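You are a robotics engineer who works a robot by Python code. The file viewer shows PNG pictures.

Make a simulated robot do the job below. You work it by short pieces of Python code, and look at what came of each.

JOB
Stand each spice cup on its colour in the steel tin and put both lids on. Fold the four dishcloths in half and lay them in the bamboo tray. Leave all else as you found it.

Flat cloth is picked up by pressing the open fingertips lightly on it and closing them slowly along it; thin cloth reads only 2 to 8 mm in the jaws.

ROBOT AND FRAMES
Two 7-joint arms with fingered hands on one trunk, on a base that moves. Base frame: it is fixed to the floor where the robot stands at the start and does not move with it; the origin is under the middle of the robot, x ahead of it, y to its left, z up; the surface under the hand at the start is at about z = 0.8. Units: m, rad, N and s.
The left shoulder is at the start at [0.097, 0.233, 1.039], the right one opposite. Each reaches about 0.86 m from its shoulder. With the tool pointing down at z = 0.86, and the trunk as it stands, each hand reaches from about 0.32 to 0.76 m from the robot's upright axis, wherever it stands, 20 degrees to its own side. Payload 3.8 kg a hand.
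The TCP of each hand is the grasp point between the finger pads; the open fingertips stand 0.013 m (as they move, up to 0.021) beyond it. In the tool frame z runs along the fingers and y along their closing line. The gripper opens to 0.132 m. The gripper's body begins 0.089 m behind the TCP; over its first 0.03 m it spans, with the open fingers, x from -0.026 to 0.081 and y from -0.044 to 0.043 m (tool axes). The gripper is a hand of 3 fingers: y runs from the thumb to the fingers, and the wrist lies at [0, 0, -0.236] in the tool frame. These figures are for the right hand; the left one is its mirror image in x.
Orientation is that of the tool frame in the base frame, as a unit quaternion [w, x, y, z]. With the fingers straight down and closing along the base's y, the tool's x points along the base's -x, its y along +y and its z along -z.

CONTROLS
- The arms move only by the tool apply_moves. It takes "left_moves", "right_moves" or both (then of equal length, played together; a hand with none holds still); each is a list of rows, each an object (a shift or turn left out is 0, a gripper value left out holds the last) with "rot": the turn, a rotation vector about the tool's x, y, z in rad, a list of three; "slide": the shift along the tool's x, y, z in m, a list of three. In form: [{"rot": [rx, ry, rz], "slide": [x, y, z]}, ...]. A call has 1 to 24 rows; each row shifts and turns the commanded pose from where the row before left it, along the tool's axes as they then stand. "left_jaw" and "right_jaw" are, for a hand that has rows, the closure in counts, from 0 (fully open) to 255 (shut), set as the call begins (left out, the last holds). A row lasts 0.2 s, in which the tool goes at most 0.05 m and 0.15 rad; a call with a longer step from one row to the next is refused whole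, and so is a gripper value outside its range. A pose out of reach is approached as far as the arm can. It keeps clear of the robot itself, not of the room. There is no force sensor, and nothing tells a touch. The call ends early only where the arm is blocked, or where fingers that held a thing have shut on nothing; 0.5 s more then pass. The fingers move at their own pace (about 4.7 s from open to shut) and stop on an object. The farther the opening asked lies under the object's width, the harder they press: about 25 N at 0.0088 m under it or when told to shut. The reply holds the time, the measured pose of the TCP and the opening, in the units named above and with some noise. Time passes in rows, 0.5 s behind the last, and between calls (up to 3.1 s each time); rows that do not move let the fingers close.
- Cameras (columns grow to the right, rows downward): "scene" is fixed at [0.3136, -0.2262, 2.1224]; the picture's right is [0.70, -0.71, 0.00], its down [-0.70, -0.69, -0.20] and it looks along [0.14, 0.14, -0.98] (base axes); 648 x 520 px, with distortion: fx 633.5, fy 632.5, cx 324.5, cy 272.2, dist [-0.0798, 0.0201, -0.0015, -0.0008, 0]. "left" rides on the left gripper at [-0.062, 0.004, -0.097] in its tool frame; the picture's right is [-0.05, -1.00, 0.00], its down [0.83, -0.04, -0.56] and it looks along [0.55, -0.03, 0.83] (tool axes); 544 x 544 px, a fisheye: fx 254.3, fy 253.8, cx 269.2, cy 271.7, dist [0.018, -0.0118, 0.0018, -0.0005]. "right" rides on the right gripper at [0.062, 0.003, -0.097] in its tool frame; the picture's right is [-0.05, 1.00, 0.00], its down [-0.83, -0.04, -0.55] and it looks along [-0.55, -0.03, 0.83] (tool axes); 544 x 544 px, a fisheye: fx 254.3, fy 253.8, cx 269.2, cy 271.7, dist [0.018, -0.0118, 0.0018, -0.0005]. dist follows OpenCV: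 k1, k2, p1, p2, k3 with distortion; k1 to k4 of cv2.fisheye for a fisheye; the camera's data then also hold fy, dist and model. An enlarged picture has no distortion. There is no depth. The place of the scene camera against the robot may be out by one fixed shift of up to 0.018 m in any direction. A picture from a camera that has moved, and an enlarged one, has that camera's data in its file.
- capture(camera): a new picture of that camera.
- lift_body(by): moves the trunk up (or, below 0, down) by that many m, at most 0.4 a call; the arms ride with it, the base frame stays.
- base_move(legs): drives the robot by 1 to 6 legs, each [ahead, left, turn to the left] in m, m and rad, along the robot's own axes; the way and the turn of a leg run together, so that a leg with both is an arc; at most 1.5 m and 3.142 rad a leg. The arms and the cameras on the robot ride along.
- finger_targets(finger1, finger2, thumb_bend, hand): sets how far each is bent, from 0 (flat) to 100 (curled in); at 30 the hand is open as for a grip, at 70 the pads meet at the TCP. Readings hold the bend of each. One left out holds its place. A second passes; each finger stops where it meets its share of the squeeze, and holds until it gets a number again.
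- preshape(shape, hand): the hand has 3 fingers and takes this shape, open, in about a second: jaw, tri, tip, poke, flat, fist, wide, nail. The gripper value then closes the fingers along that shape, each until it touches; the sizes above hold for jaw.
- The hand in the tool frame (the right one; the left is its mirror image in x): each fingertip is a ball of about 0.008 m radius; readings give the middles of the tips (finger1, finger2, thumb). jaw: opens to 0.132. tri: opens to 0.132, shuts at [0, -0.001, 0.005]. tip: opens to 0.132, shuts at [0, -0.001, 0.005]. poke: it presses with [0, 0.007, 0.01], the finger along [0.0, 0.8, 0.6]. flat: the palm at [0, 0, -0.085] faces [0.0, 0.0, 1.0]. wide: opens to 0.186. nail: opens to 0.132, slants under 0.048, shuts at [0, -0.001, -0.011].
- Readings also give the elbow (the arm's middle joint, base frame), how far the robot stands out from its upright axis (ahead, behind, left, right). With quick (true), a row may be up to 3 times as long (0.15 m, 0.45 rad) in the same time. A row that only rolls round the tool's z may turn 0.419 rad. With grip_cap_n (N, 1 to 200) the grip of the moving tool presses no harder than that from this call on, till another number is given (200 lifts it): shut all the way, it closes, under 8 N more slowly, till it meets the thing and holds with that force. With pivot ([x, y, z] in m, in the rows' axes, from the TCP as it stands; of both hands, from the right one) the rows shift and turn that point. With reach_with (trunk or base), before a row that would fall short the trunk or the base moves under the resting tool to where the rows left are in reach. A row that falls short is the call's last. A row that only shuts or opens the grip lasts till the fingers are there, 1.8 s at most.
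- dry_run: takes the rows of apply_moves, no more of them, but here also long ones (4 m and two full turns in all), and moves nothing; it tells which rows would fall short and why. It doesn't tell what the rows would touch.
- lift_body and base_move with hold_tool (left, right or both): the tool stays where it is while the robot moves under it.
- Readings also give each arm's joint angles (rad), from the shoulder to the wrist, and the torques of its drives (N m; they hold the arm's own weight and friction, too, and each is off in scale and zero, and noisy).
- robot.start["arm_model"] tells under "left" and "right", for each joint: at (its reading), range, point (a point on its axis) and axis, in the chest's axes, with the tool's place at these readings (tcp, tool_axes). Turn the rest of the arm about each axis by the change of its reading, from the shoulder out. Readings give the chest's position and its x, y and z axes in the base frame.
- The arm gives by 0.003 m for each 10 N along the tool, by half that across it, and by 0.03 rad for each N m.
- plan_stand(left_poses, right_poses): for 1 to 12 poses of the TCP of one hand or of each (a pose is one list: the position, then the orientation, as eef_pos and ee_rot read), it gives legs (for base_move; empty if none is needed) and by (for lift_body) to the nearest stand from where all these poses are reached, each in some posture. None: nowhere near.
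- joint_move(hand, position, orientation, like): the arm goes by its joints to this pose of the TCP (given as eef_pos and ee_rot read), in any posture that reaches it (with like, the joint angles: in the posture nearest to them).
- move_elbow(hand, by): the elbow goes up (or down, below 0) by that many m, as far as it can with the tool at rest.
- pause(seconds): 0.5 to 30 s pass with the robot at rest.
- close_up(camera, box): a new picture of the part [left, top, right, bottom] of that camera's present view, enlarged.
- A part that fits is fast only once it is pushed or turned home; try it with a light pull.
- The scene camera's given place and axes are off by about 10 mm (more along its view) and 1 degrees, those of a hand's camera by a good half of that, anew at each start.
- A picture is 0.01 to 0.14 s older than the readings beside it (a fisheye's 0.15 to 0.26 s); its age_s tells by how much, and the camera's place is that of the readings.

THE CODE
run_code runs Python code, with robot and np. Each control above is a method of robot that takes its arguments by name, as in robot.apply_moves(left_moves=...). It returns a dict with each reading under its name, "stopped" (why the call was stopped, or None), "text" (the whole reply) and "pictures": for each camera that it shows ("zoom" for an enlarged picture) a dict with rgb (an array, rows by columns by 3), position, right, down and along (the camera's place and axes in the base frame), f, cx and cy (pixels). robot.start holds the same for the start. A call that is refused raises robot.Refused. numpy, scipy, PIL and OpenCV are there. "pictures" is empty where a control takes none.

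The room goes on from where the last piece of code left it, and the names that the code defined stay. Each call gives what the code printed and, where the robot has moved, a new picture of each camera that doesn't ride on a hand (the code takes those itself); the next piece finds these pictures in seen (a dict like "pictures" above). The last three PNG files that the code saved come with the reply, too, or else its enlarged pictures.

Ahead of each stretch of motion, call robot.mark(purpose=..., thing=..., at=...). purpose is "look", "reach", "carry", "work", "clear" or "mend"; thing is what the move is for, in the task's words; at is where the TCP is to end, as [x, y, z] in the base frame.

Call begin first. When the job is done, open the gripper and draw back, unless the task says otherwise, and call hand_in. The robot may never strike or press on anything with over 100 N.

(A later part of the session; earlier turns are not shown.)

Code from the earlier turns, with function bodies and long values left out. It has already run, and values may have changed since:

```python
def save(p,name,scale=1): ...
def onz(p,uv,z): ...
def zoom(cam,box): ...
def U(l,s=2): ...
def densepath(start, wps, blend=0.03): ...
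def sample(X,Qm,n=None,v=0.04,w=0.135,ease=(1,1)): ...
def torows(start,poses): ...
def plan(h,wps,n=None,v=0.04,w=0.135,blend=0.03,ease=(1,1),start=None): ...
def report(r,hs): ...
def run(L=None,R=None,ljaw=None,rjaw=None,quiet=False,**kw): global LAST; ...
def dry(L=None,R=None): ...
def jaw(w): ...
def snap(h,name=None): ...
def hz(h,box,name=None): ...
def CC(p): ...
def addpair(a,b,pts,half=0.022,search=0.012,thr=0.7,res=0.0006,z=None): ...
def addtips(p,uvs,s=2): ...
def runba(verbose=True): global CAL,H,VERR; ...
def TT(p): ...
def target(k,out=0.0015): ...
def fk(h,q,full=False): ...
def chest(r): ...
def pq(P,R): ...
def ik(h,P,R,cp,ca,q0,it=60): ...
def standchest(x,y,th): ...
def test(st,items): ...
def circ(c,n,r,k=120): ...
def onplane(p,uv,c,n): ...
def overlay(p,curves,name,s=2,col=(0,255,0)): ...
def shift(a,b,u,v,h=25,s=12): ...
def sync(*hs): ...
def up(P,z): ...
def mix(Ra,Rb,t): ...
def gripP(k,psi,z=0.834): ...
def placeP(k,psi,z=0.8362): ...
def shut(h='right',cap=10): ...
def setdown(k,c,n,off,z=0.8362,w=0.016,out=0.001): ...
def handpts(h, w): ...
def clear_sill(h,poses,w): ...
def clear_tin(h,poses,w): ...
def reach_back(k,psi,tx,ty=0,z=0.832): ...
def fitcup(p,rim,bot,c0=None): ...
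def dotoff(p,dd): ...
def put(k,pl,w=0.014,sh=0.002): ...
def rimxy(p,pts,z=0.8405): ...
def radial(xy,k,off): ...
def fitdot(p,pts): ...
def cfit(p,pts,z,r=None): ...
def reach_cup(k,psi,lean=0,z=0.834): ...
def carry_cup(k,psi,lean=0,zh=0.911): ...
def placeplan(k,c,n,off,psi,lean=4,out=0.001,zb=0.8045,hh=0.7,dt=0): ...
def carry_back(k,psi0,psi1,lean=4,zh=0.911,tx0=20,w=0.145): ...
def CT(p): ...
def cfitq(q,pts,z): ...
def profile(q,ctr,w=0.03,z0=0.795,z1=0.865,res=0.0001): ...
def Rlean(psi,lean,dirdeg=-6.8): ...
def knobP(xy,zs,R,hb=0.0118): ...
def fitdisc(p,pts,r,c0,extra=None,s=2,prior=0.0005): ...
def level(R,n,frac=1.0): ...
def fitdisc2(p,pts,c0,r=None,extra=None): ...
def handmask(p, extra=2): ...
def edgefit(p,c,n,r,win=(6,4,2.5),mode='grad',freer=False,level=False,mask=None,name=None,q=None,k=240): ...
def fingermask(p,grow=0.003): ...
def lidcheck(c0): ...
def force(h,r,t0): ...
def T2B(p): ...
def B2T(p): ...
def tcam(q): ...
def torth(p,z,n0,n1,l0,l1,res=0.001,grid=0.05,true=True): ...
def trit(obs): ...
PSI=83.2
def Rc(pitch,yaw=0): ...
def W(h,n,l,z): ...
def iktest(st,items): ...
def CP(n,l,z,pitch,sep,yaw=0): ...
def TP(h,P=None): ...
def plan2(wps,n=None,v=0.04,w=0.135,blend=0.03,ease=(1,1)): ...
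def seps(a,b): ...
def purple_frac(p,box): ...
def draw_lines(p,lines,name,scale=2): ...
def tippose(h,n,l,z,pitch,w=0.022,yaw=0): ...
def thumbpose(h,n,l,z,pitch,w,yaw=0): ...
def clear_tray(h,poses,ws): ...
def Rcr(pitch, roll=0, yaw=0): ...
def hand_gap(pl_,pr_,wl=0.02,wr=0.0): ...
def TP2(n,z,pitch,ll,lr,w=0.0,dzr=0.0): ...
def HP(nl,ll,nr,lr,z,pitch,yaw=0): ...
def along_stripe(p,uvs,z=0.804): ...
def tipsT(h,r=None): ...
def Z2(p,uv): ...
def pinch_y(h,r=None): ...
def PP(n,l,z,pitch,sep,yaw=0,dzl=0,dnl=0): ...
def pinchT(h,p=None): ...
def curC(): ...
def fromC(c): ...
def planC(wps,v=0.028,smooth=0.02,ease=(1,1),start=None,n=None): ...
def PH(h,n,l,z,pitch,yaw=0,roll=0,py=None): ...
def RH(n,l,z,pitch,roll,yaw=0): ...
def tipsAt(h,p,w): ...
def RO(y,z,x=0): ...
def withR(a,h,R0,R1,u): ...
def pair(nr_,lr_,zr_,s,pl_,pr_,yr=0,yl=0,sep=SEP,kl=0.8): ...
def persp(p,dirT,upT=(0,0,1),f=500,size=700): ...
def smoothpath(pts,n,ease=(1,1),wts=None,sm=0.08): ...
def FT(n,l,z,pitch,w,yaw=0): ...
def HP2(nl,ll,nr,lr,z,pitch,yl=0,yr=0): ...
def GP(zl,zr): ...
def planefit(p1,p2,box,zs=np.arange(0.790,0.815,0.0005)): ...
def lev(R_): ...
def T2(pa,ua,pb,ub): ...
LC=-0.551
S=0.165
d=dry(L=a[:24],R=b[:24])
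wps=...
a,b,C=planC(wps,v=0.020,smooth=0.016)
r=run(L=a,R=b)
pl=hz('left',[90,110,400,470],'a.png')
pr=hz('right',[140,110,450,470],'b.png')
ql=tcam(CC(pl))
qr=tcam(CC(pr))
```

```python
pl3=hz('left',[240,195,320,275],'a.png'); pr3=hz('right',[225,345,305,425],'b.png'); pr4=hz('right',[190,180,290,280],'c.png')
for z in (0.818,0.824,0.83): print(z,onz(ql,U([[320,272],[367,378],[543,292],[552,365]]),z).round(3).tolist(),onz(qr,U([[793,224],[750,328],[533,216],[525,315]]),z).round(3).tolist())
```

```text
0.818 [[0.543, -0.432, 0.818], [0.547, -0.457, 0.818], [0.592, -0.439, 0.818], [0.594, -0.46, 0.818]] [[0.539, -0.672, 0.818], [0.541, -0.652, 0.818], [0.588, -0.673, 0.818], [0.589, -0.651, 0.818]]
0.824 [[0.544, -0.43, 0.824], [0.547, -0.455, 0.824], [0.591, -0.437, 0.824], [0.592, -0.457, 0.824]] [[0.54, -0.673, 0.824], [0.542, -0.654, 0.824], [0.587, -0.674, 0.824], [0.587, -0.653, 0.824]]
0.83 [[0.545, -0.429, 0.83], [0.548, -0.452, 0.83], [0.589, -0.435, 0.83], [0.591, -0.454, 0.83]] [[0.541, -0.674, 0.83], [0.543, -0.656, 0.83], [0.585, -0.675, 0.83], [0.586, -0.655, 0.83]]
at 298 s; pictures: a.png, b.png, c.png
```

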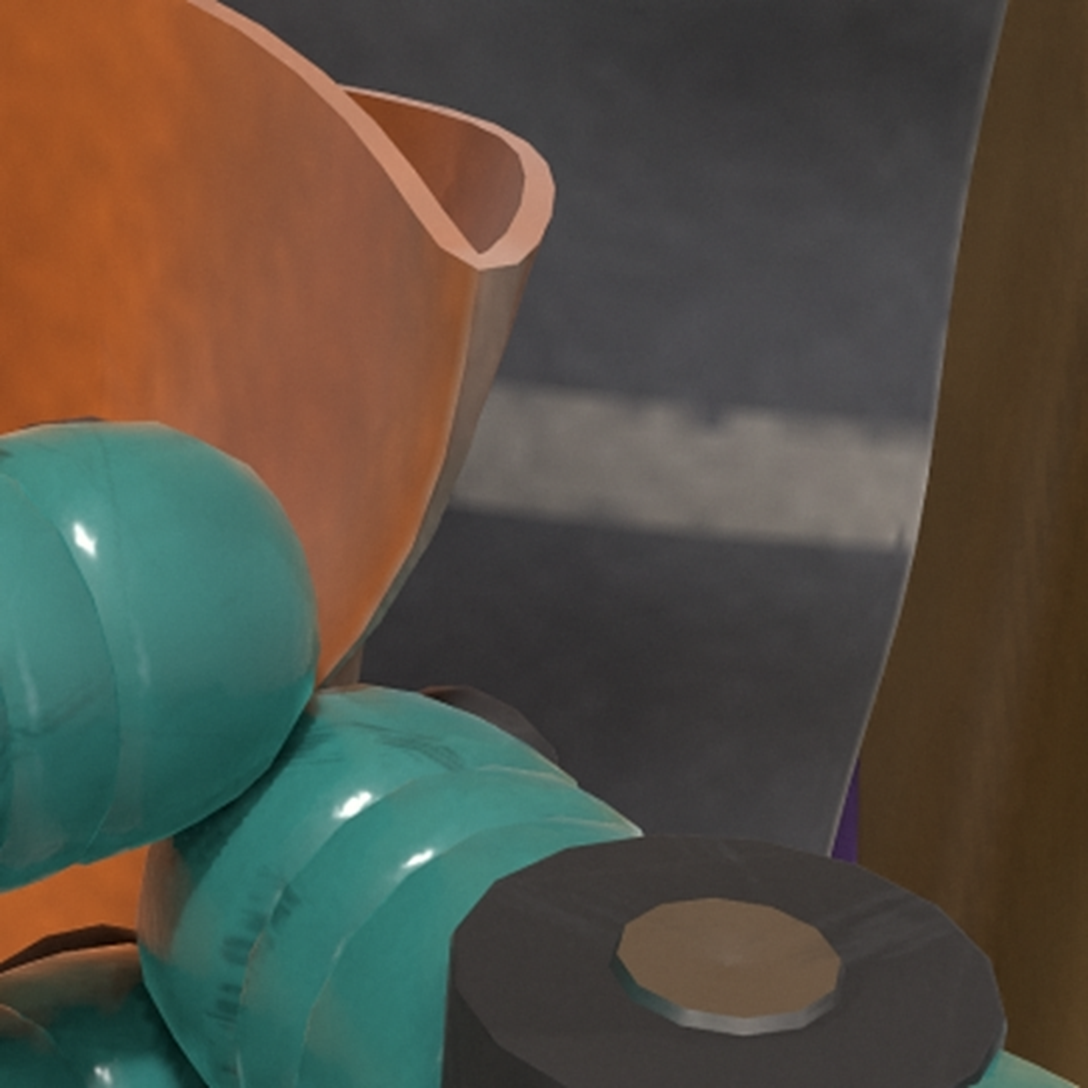

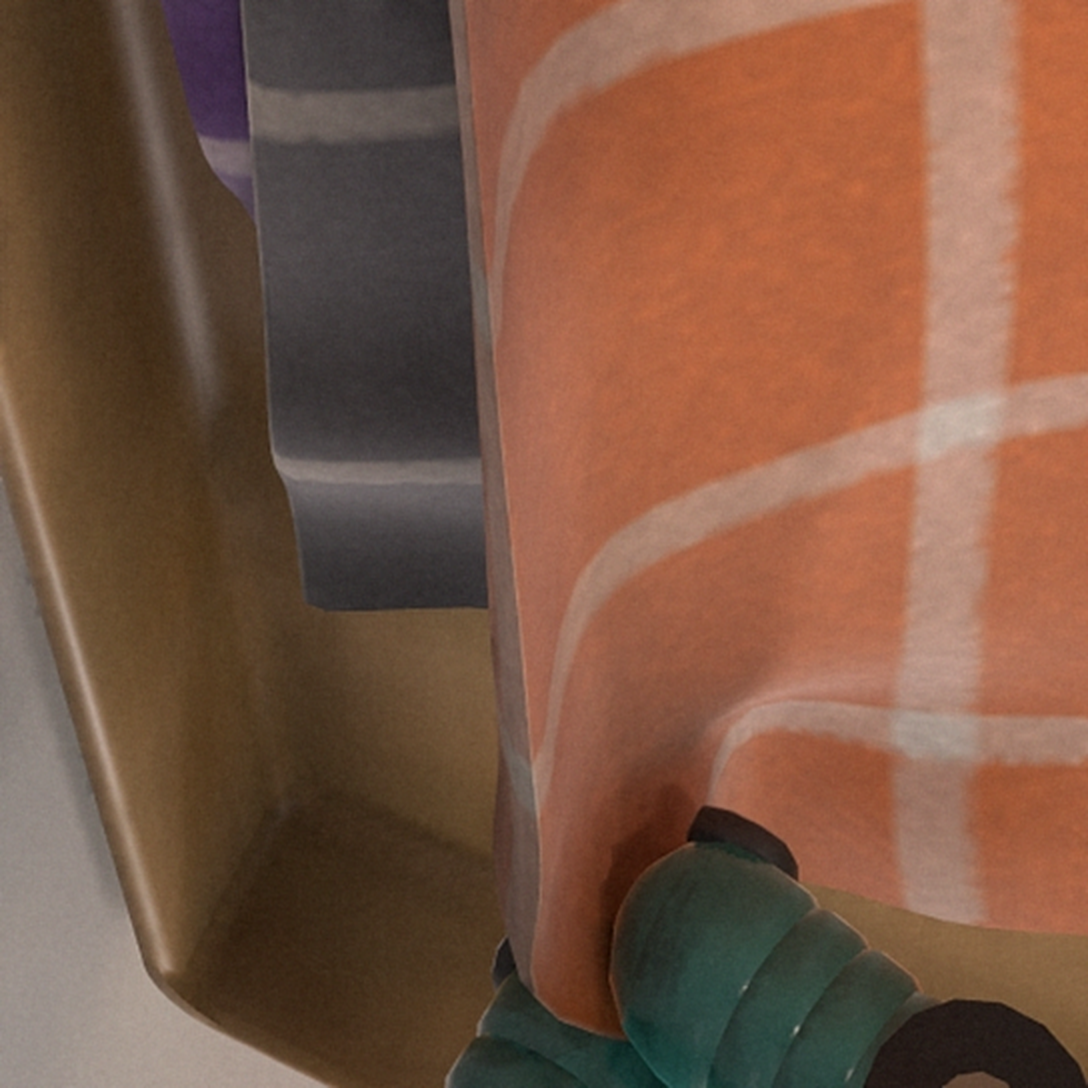

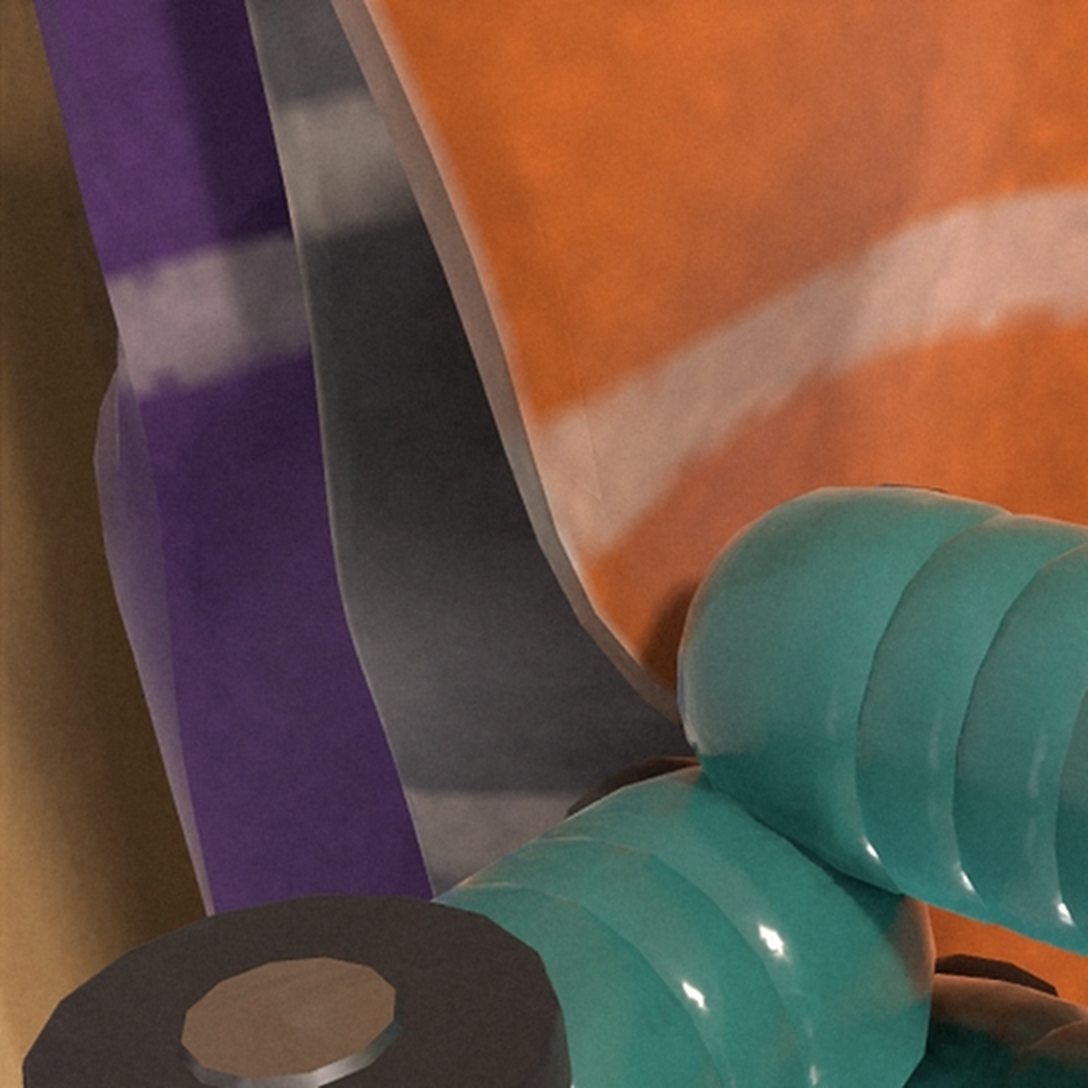

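```python
a,b,C=planC([(0.610,LC,0.848,30,S),(0.622,LC,0.8435,37,S)],v=0.012,smooth=0.006,n=4)
print(C[:,:4].round(3),[ (h,clear_sill(h,p,0.005),clear_tray(h,p,[0.005]*len(p)).min()) for h,p in (('left',a),('right',b))])
assert min(clear_sill('right',b,0.005))>=11
robot.mark(purpose="carry",thing="folded orange dishcloth into the bamboo tray",at=list(map(float,a[-1][0])))
r=run(L=a,R=b)
pl=hz('left',[90,110,400,470],'a.png'); pr=hz('right',[140,110,450,470],'b.png')
```

```text
[[ 0.605 -0.551  0.852 26.36 ]
 [ 0.611 -0.551  0.848 30.801]
 [ 0.618 -0.551  0.845 34.935]
 [ 0.622 -0.551  0.844 37.   ]] [('left', array([19, 22, 23, 24]), np.int64(32)), ('right', array([14, 16, 17, 18]), np.int64(37))]
4 rows
left pos [ 0.5633 -0.5389  0.8399] err [-0.0005 -0.0001 -0.0004] rerr [ 0.001 -0.    -0.002] w 0.0 q [2.258, 0.707, -1.674, 1.513, -1.993, 1.15, 1.461]
right pos [ 0.5448 -0.702   0.8478] err [-0.0005  0.0006  0.0003] rerr [ 0.004 -0.    -0.001] w 0.0055 q [2.028, 1.105, -1.426, 1.747, 1.056, -1.189, -1.887]
t 298.9 stopped None chest [-0.0604, -0.4772, 1.0296]
at 299 s; pictures: scene, a.png, b.png
```

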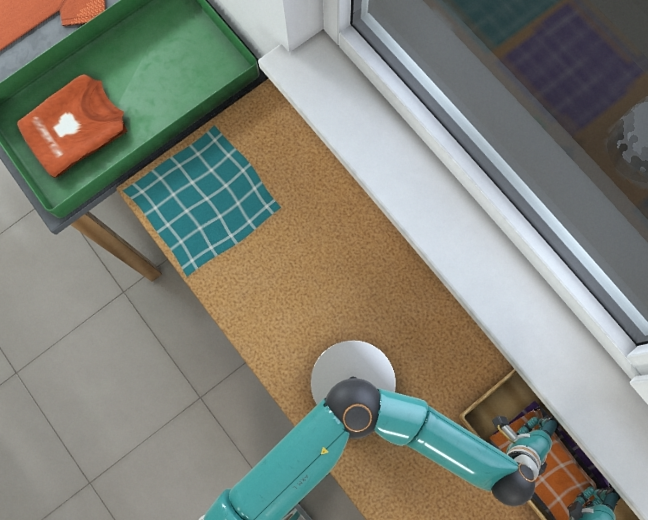

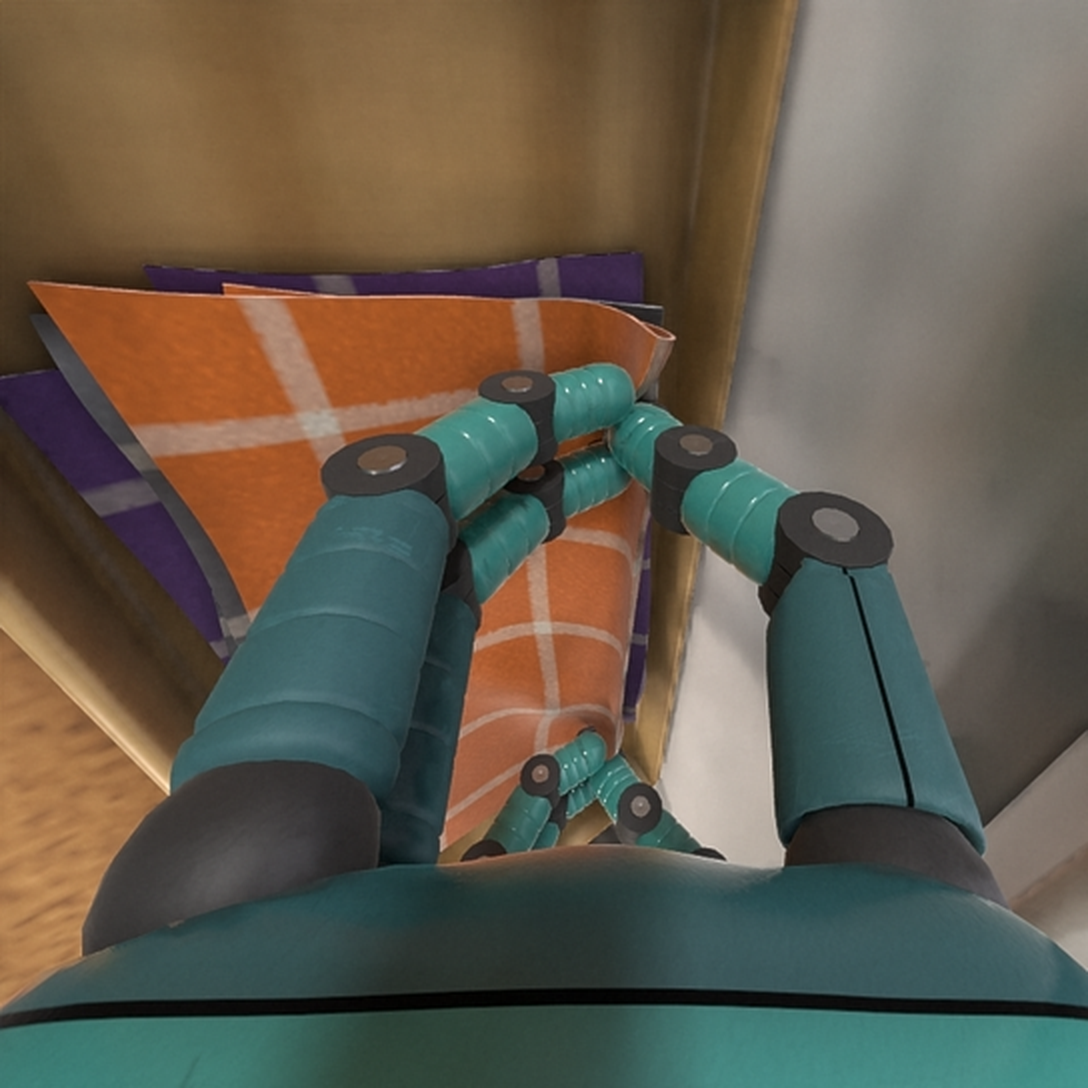

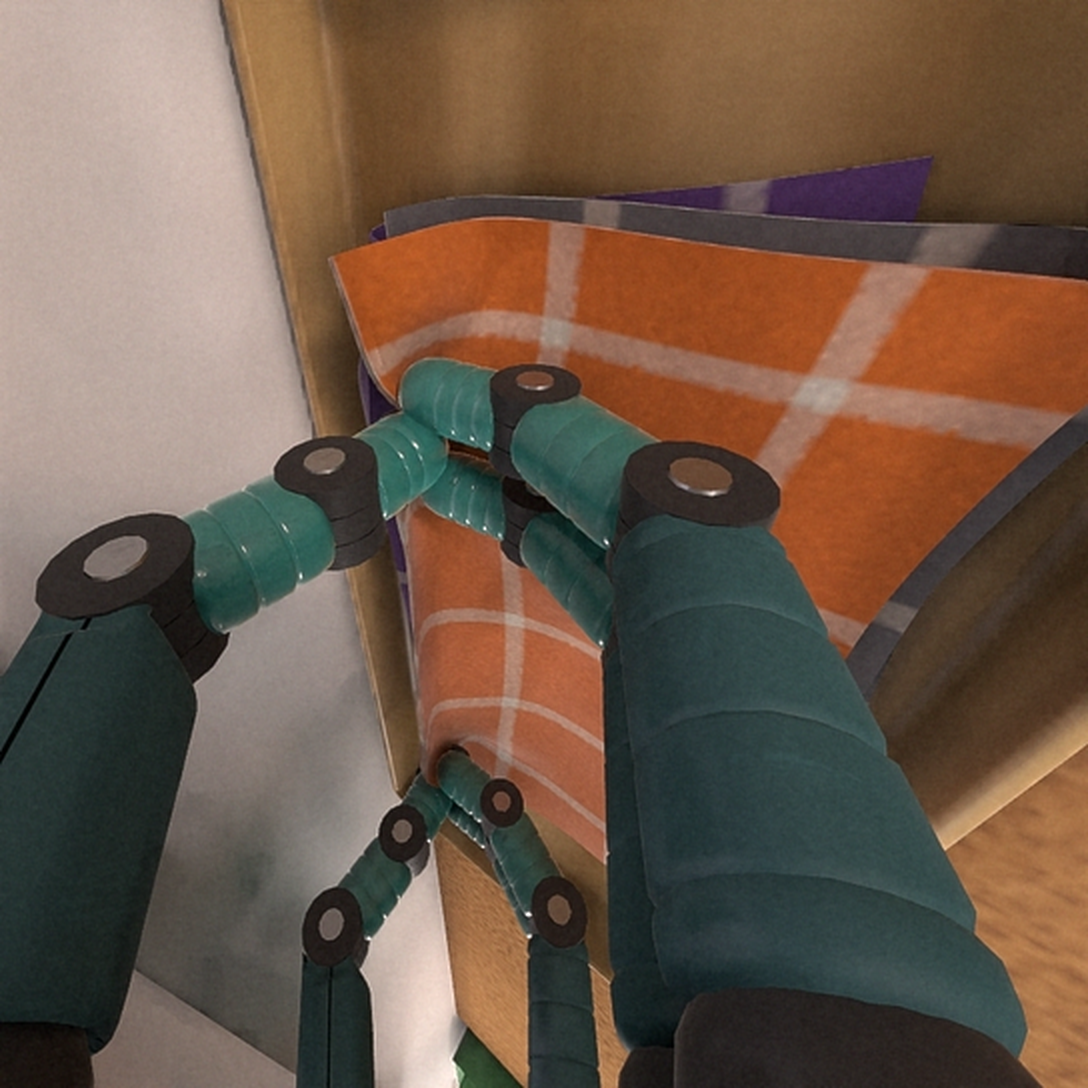

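```python
ql=tcam(CC(pl)); qr=tcam(CC(pr)); print(ql['position'].round(3))
for z in (0.812,0.818,0.824):
    print(z,onz(ql,U([[28,282],[222,285],[260,298],[527,300],[145,266],[32,315]]),z).round(3).tolist())
print(onz(ql,U([[675,338]]),0.845).round(3),onz(ql,U([[675,338]]),0.835).round(3))
pl2=hz('left',[130,175,220,235],'a.png'); pl3=hz('left',[220,185,320,265],'b.png'); pr2=hz('right',[330,130,520,320],'c.png')
```

```text
[ 0.559 -0.401  0.926]
0.812 [[0.534, -0.426, 0.812], [0.556, -0.428, 0.812], [0.56, -0.431, 0.812], [0.613, -0.438, 0.812], [0.547, -0.425, 0.812], [0.532, -0.43, 0.812]]
0.818 [[0.535, -0.424, 0.818], [0.556, -0.427, 0.818], [0.56, -0.43, 0.818], [0.61, -0.436, 0.818], [0.548, -0.423, 0.818], [0.534, -0.429, 0.818]]
0.824 [[0.537, -0.423, 0.824], [0.556, -0.426, 0.824], [0.56, -0.428, 0.824], [0.607, -0.434, 0.824], [0.549, -0.422, 0.824], [0.535, -0.427, 0.824]]
[[ 0.633 -0.441  0.845]] [[ 0.642 -0.446  0.835]]
at 299 s; pictures: a.png, b.png, c.png
```

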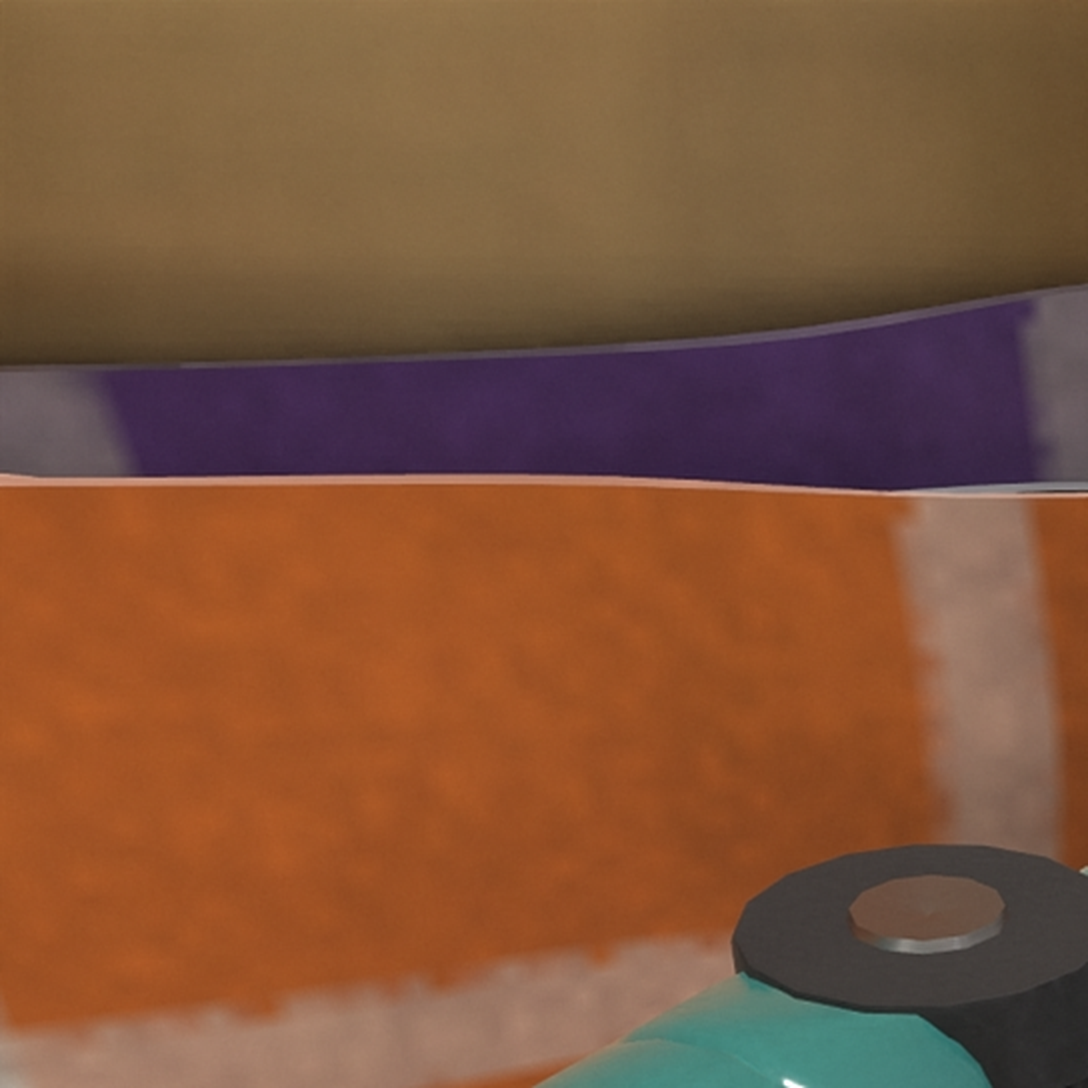

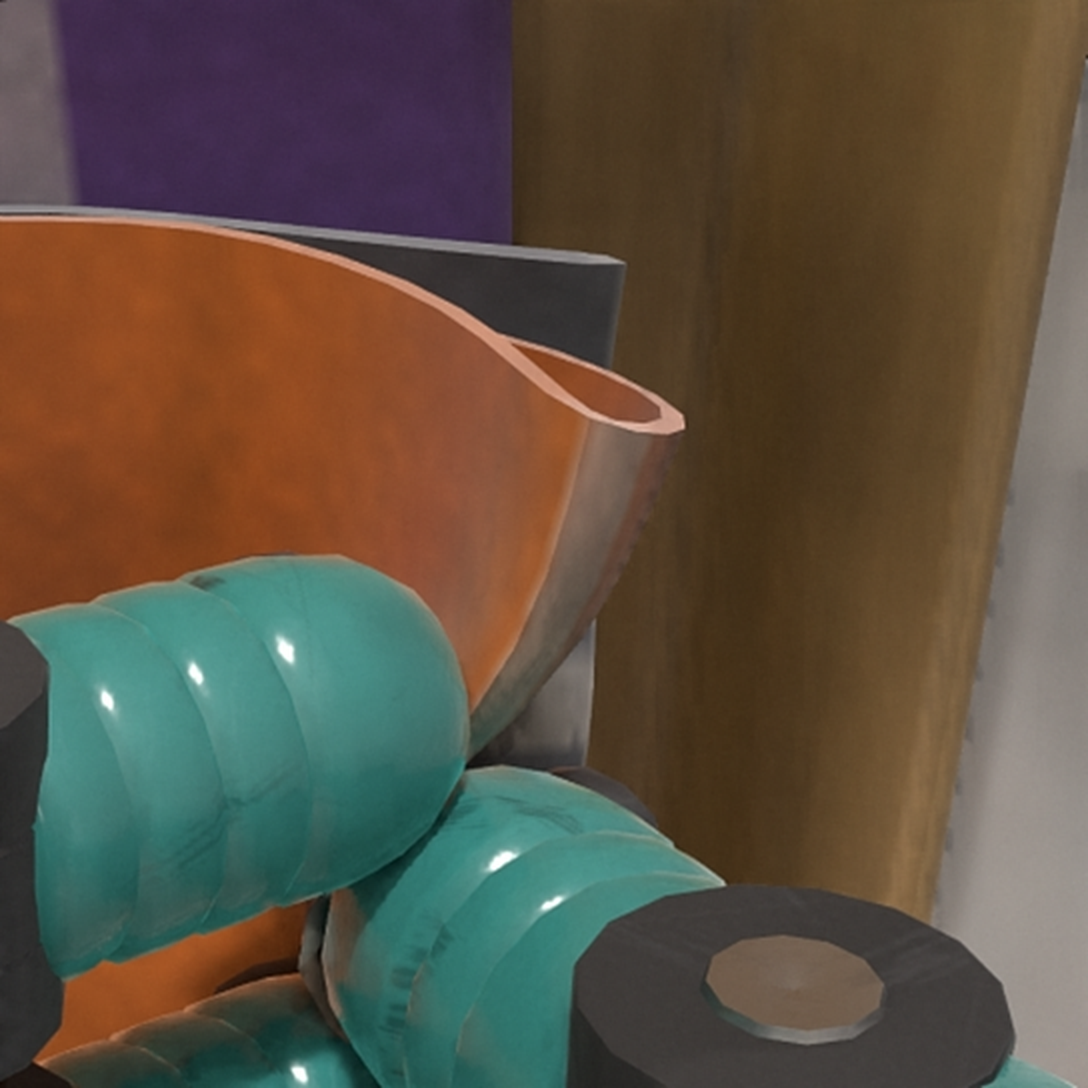

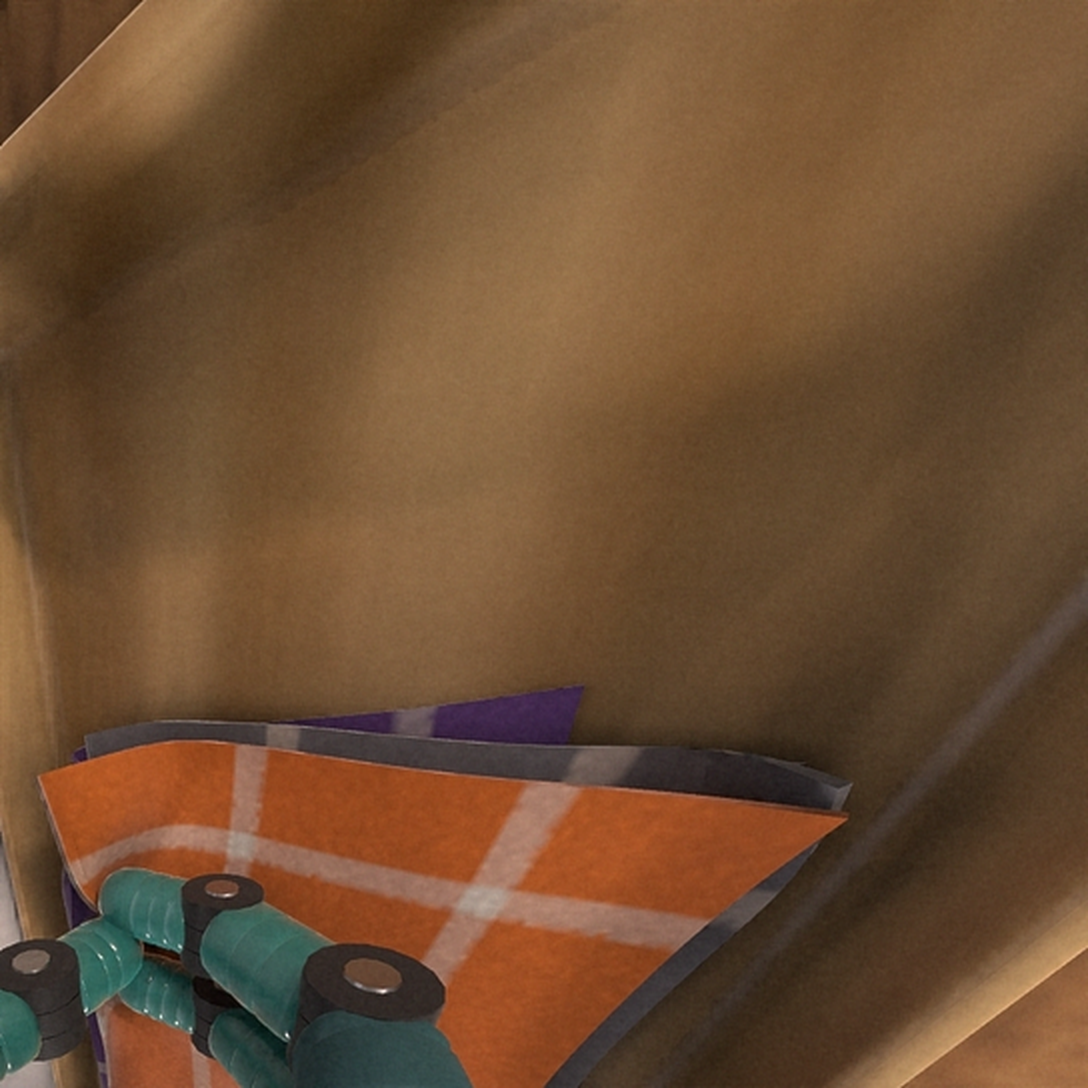

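```python
a,b,C=planC([(0.631,LC,0.8455,40,S)],n=3,smooth=0.002,ease=(0,0))
a+=[a[-1]]; b+=[b[-1]]
print([ (h,clear_sill(h,p,0.02),clear_tray(h,p,[0.02]*len(p)).min()) for h,p in (('left',a),('right',b))])
assert min(clear_sill('right',b,0.02))>=10
robot.mark(purpose="clear",thing="folded orange dishcloth",at=list(map(float,a[-1][0])))
r=run(L=a,R=b,ljaw=jaw(0.02),rjaw=jaw(0.02))
pl=hz('left',[60,110,400,470],'a.png'); pr=hz('right',[140,110,480,470],'b.png')
```

```text
[('left', array([22, 21, 20, 20]), np.int64(34)), ('right', array([16, 14, 13, 13]), np.int64(39))]
4 rows
left pos [ 0.5727 -0.5396  0.8415] err [-0.0001  0.0003 -0.0007] rerr [ 0.001  0.003 -0.003] w 0.0209 q [2.255, 0.705, -1.684, 1.513, -2.056, 1.134, 1.494]
right pos [ 0.5537 -0.7034  0.8501] err [-0.0004  0.0003  0.0004] rerr [-0.002 -0.002  0.   ] w 0.0199 q [2.019, 1.101, -1.429, 1.751, 0.988, -1.171, -1.859]
t 300.0 stopped None chest [-0.0604, -0.4772, 1.0296]
at 300 s; pictures: scene, a.png, b.png
```

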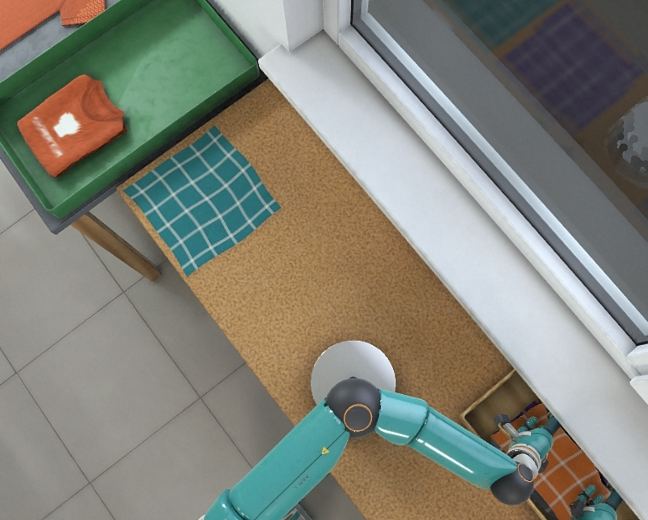

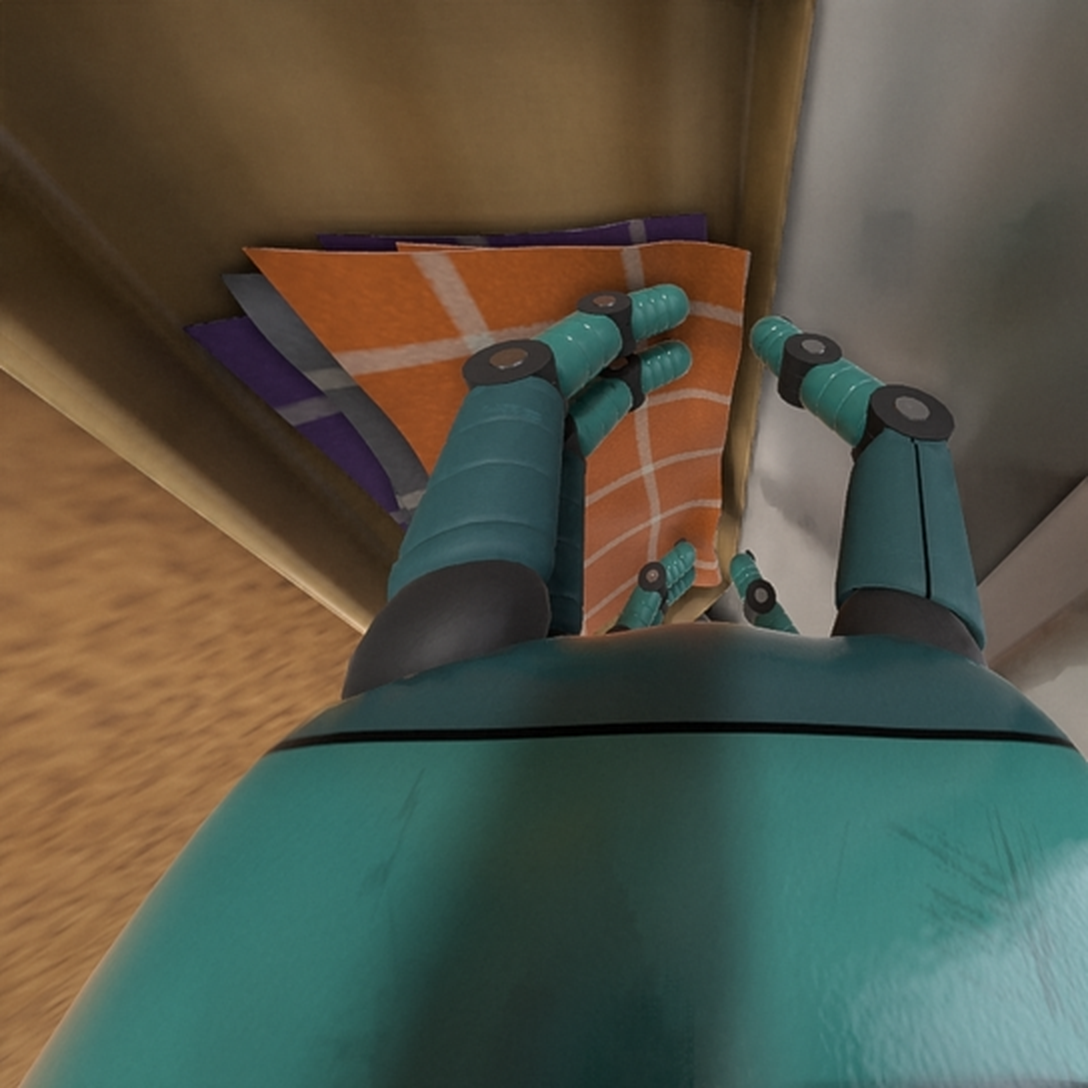

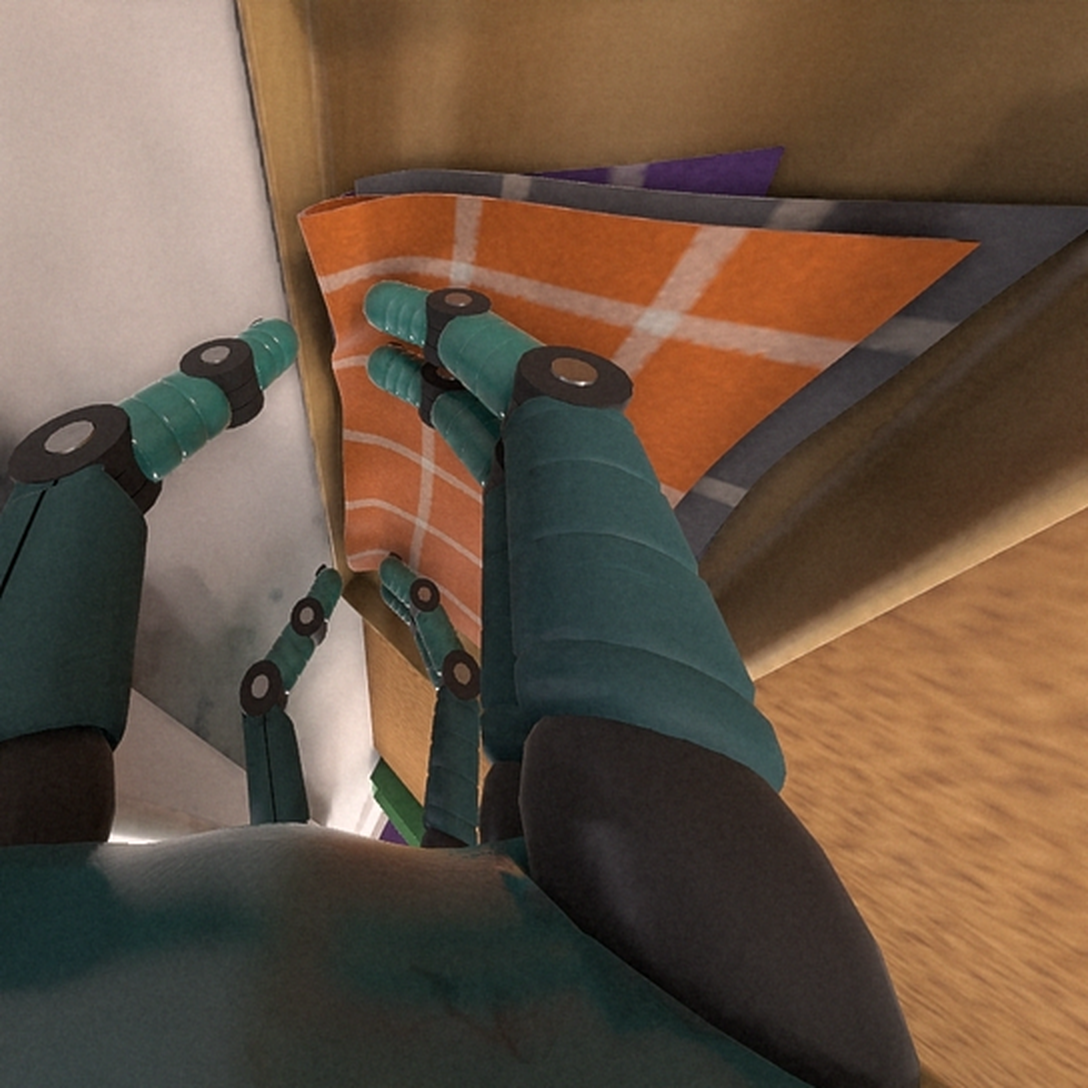

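```python
pl=hz('left',[110,170,330,330],'a.png'); pr=hz('right',[190,170,310,290],'b.png'); pl2=hz('left',[220,330,330,450],'c.png')
```

```text
at 300 s; pictures: a.png, b.png, c.png
```

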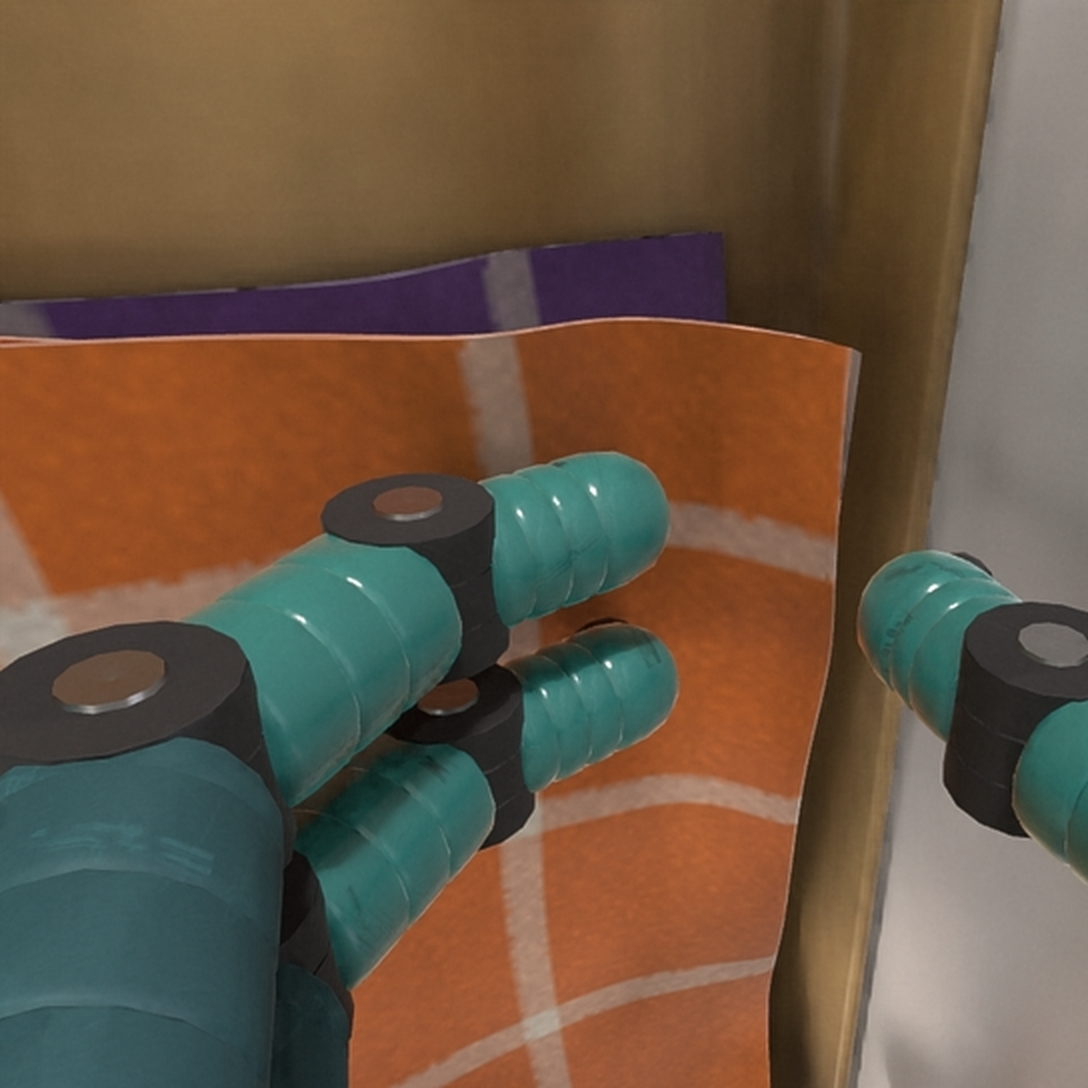

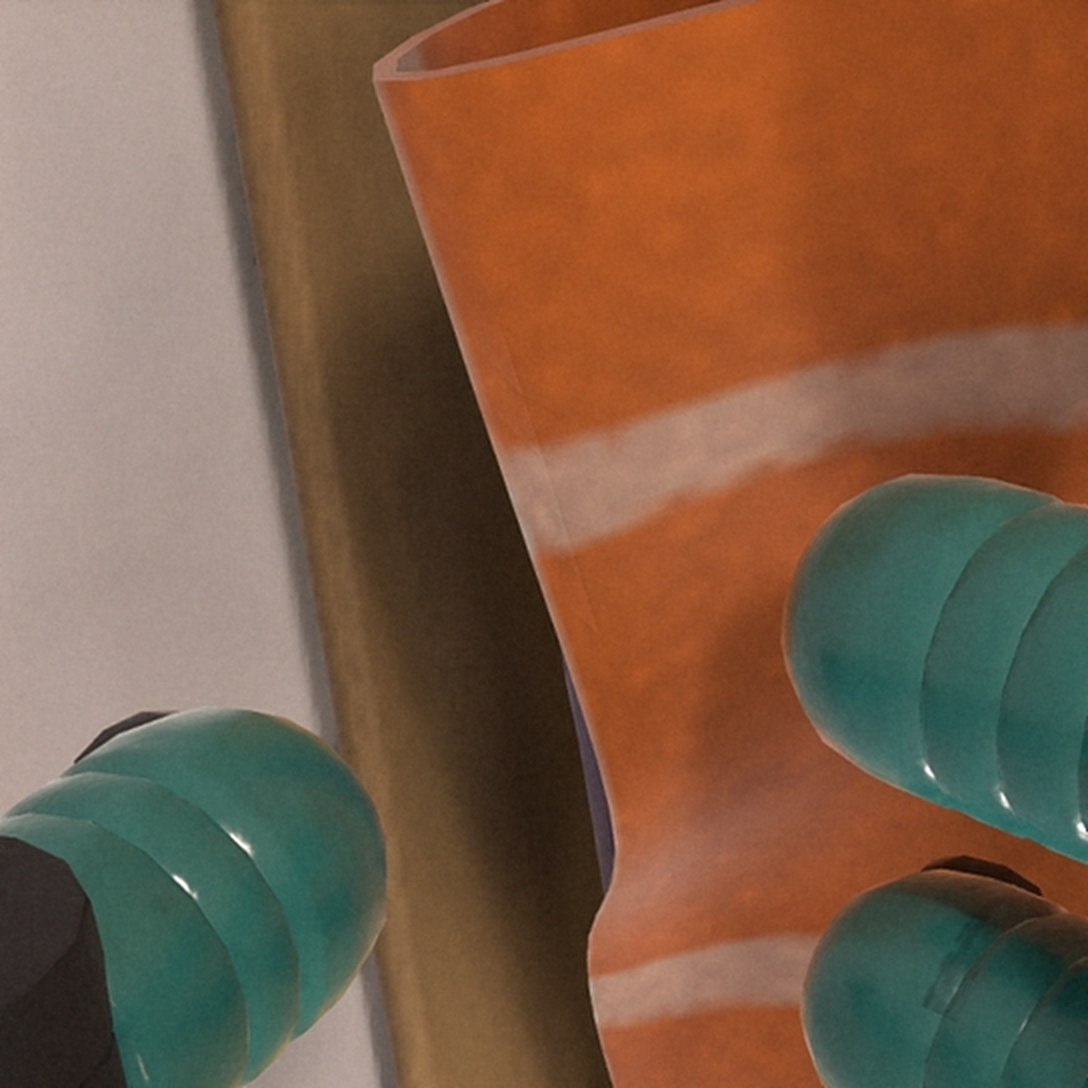

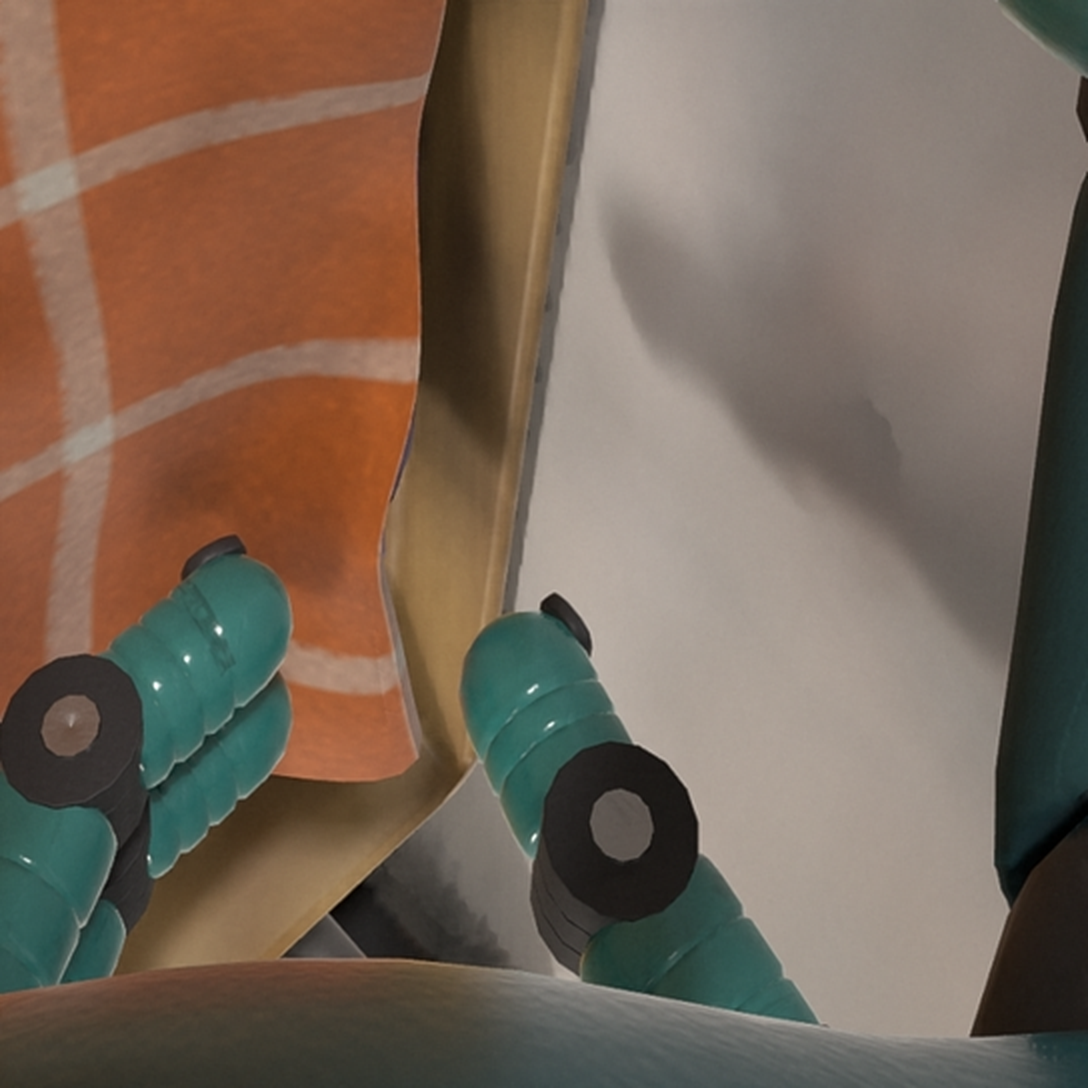

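```python
pt=zoom('scene',[110,110,300,300]); pt['hand']='scene'; save(pt,'a.png',2); print(pt['rgb'].shape)
ps=robot.capture(camera='scene')['pictures']['scene']; ps['hand']='scene'
q=tcam(CC(ps))
print('leg foot',onz(q,np.array([[157.,275.]]),0.0).round(3),'side table corner',onz(q,np.array([[55.,233.]]),0.78).round(3),'bin corner',onz(q,np.array([[60.,214.],[258.,65.]]),0.86).round(3))
print(B2T([-0.1115,-0.4665,0]),PSI)
```

```text
(520, 648, 3)
leg foot [[0.13  0.543 0.   ]] side table corner [[0.08  0.495 0.78 ]] bin corner [[0.126 0.482 0.86 ]
 [0.657 0.493 0.86 ]]
[-0.0554802  -0.47642045  0.        ] 83.2
at 300 s; pictures: a.png
```

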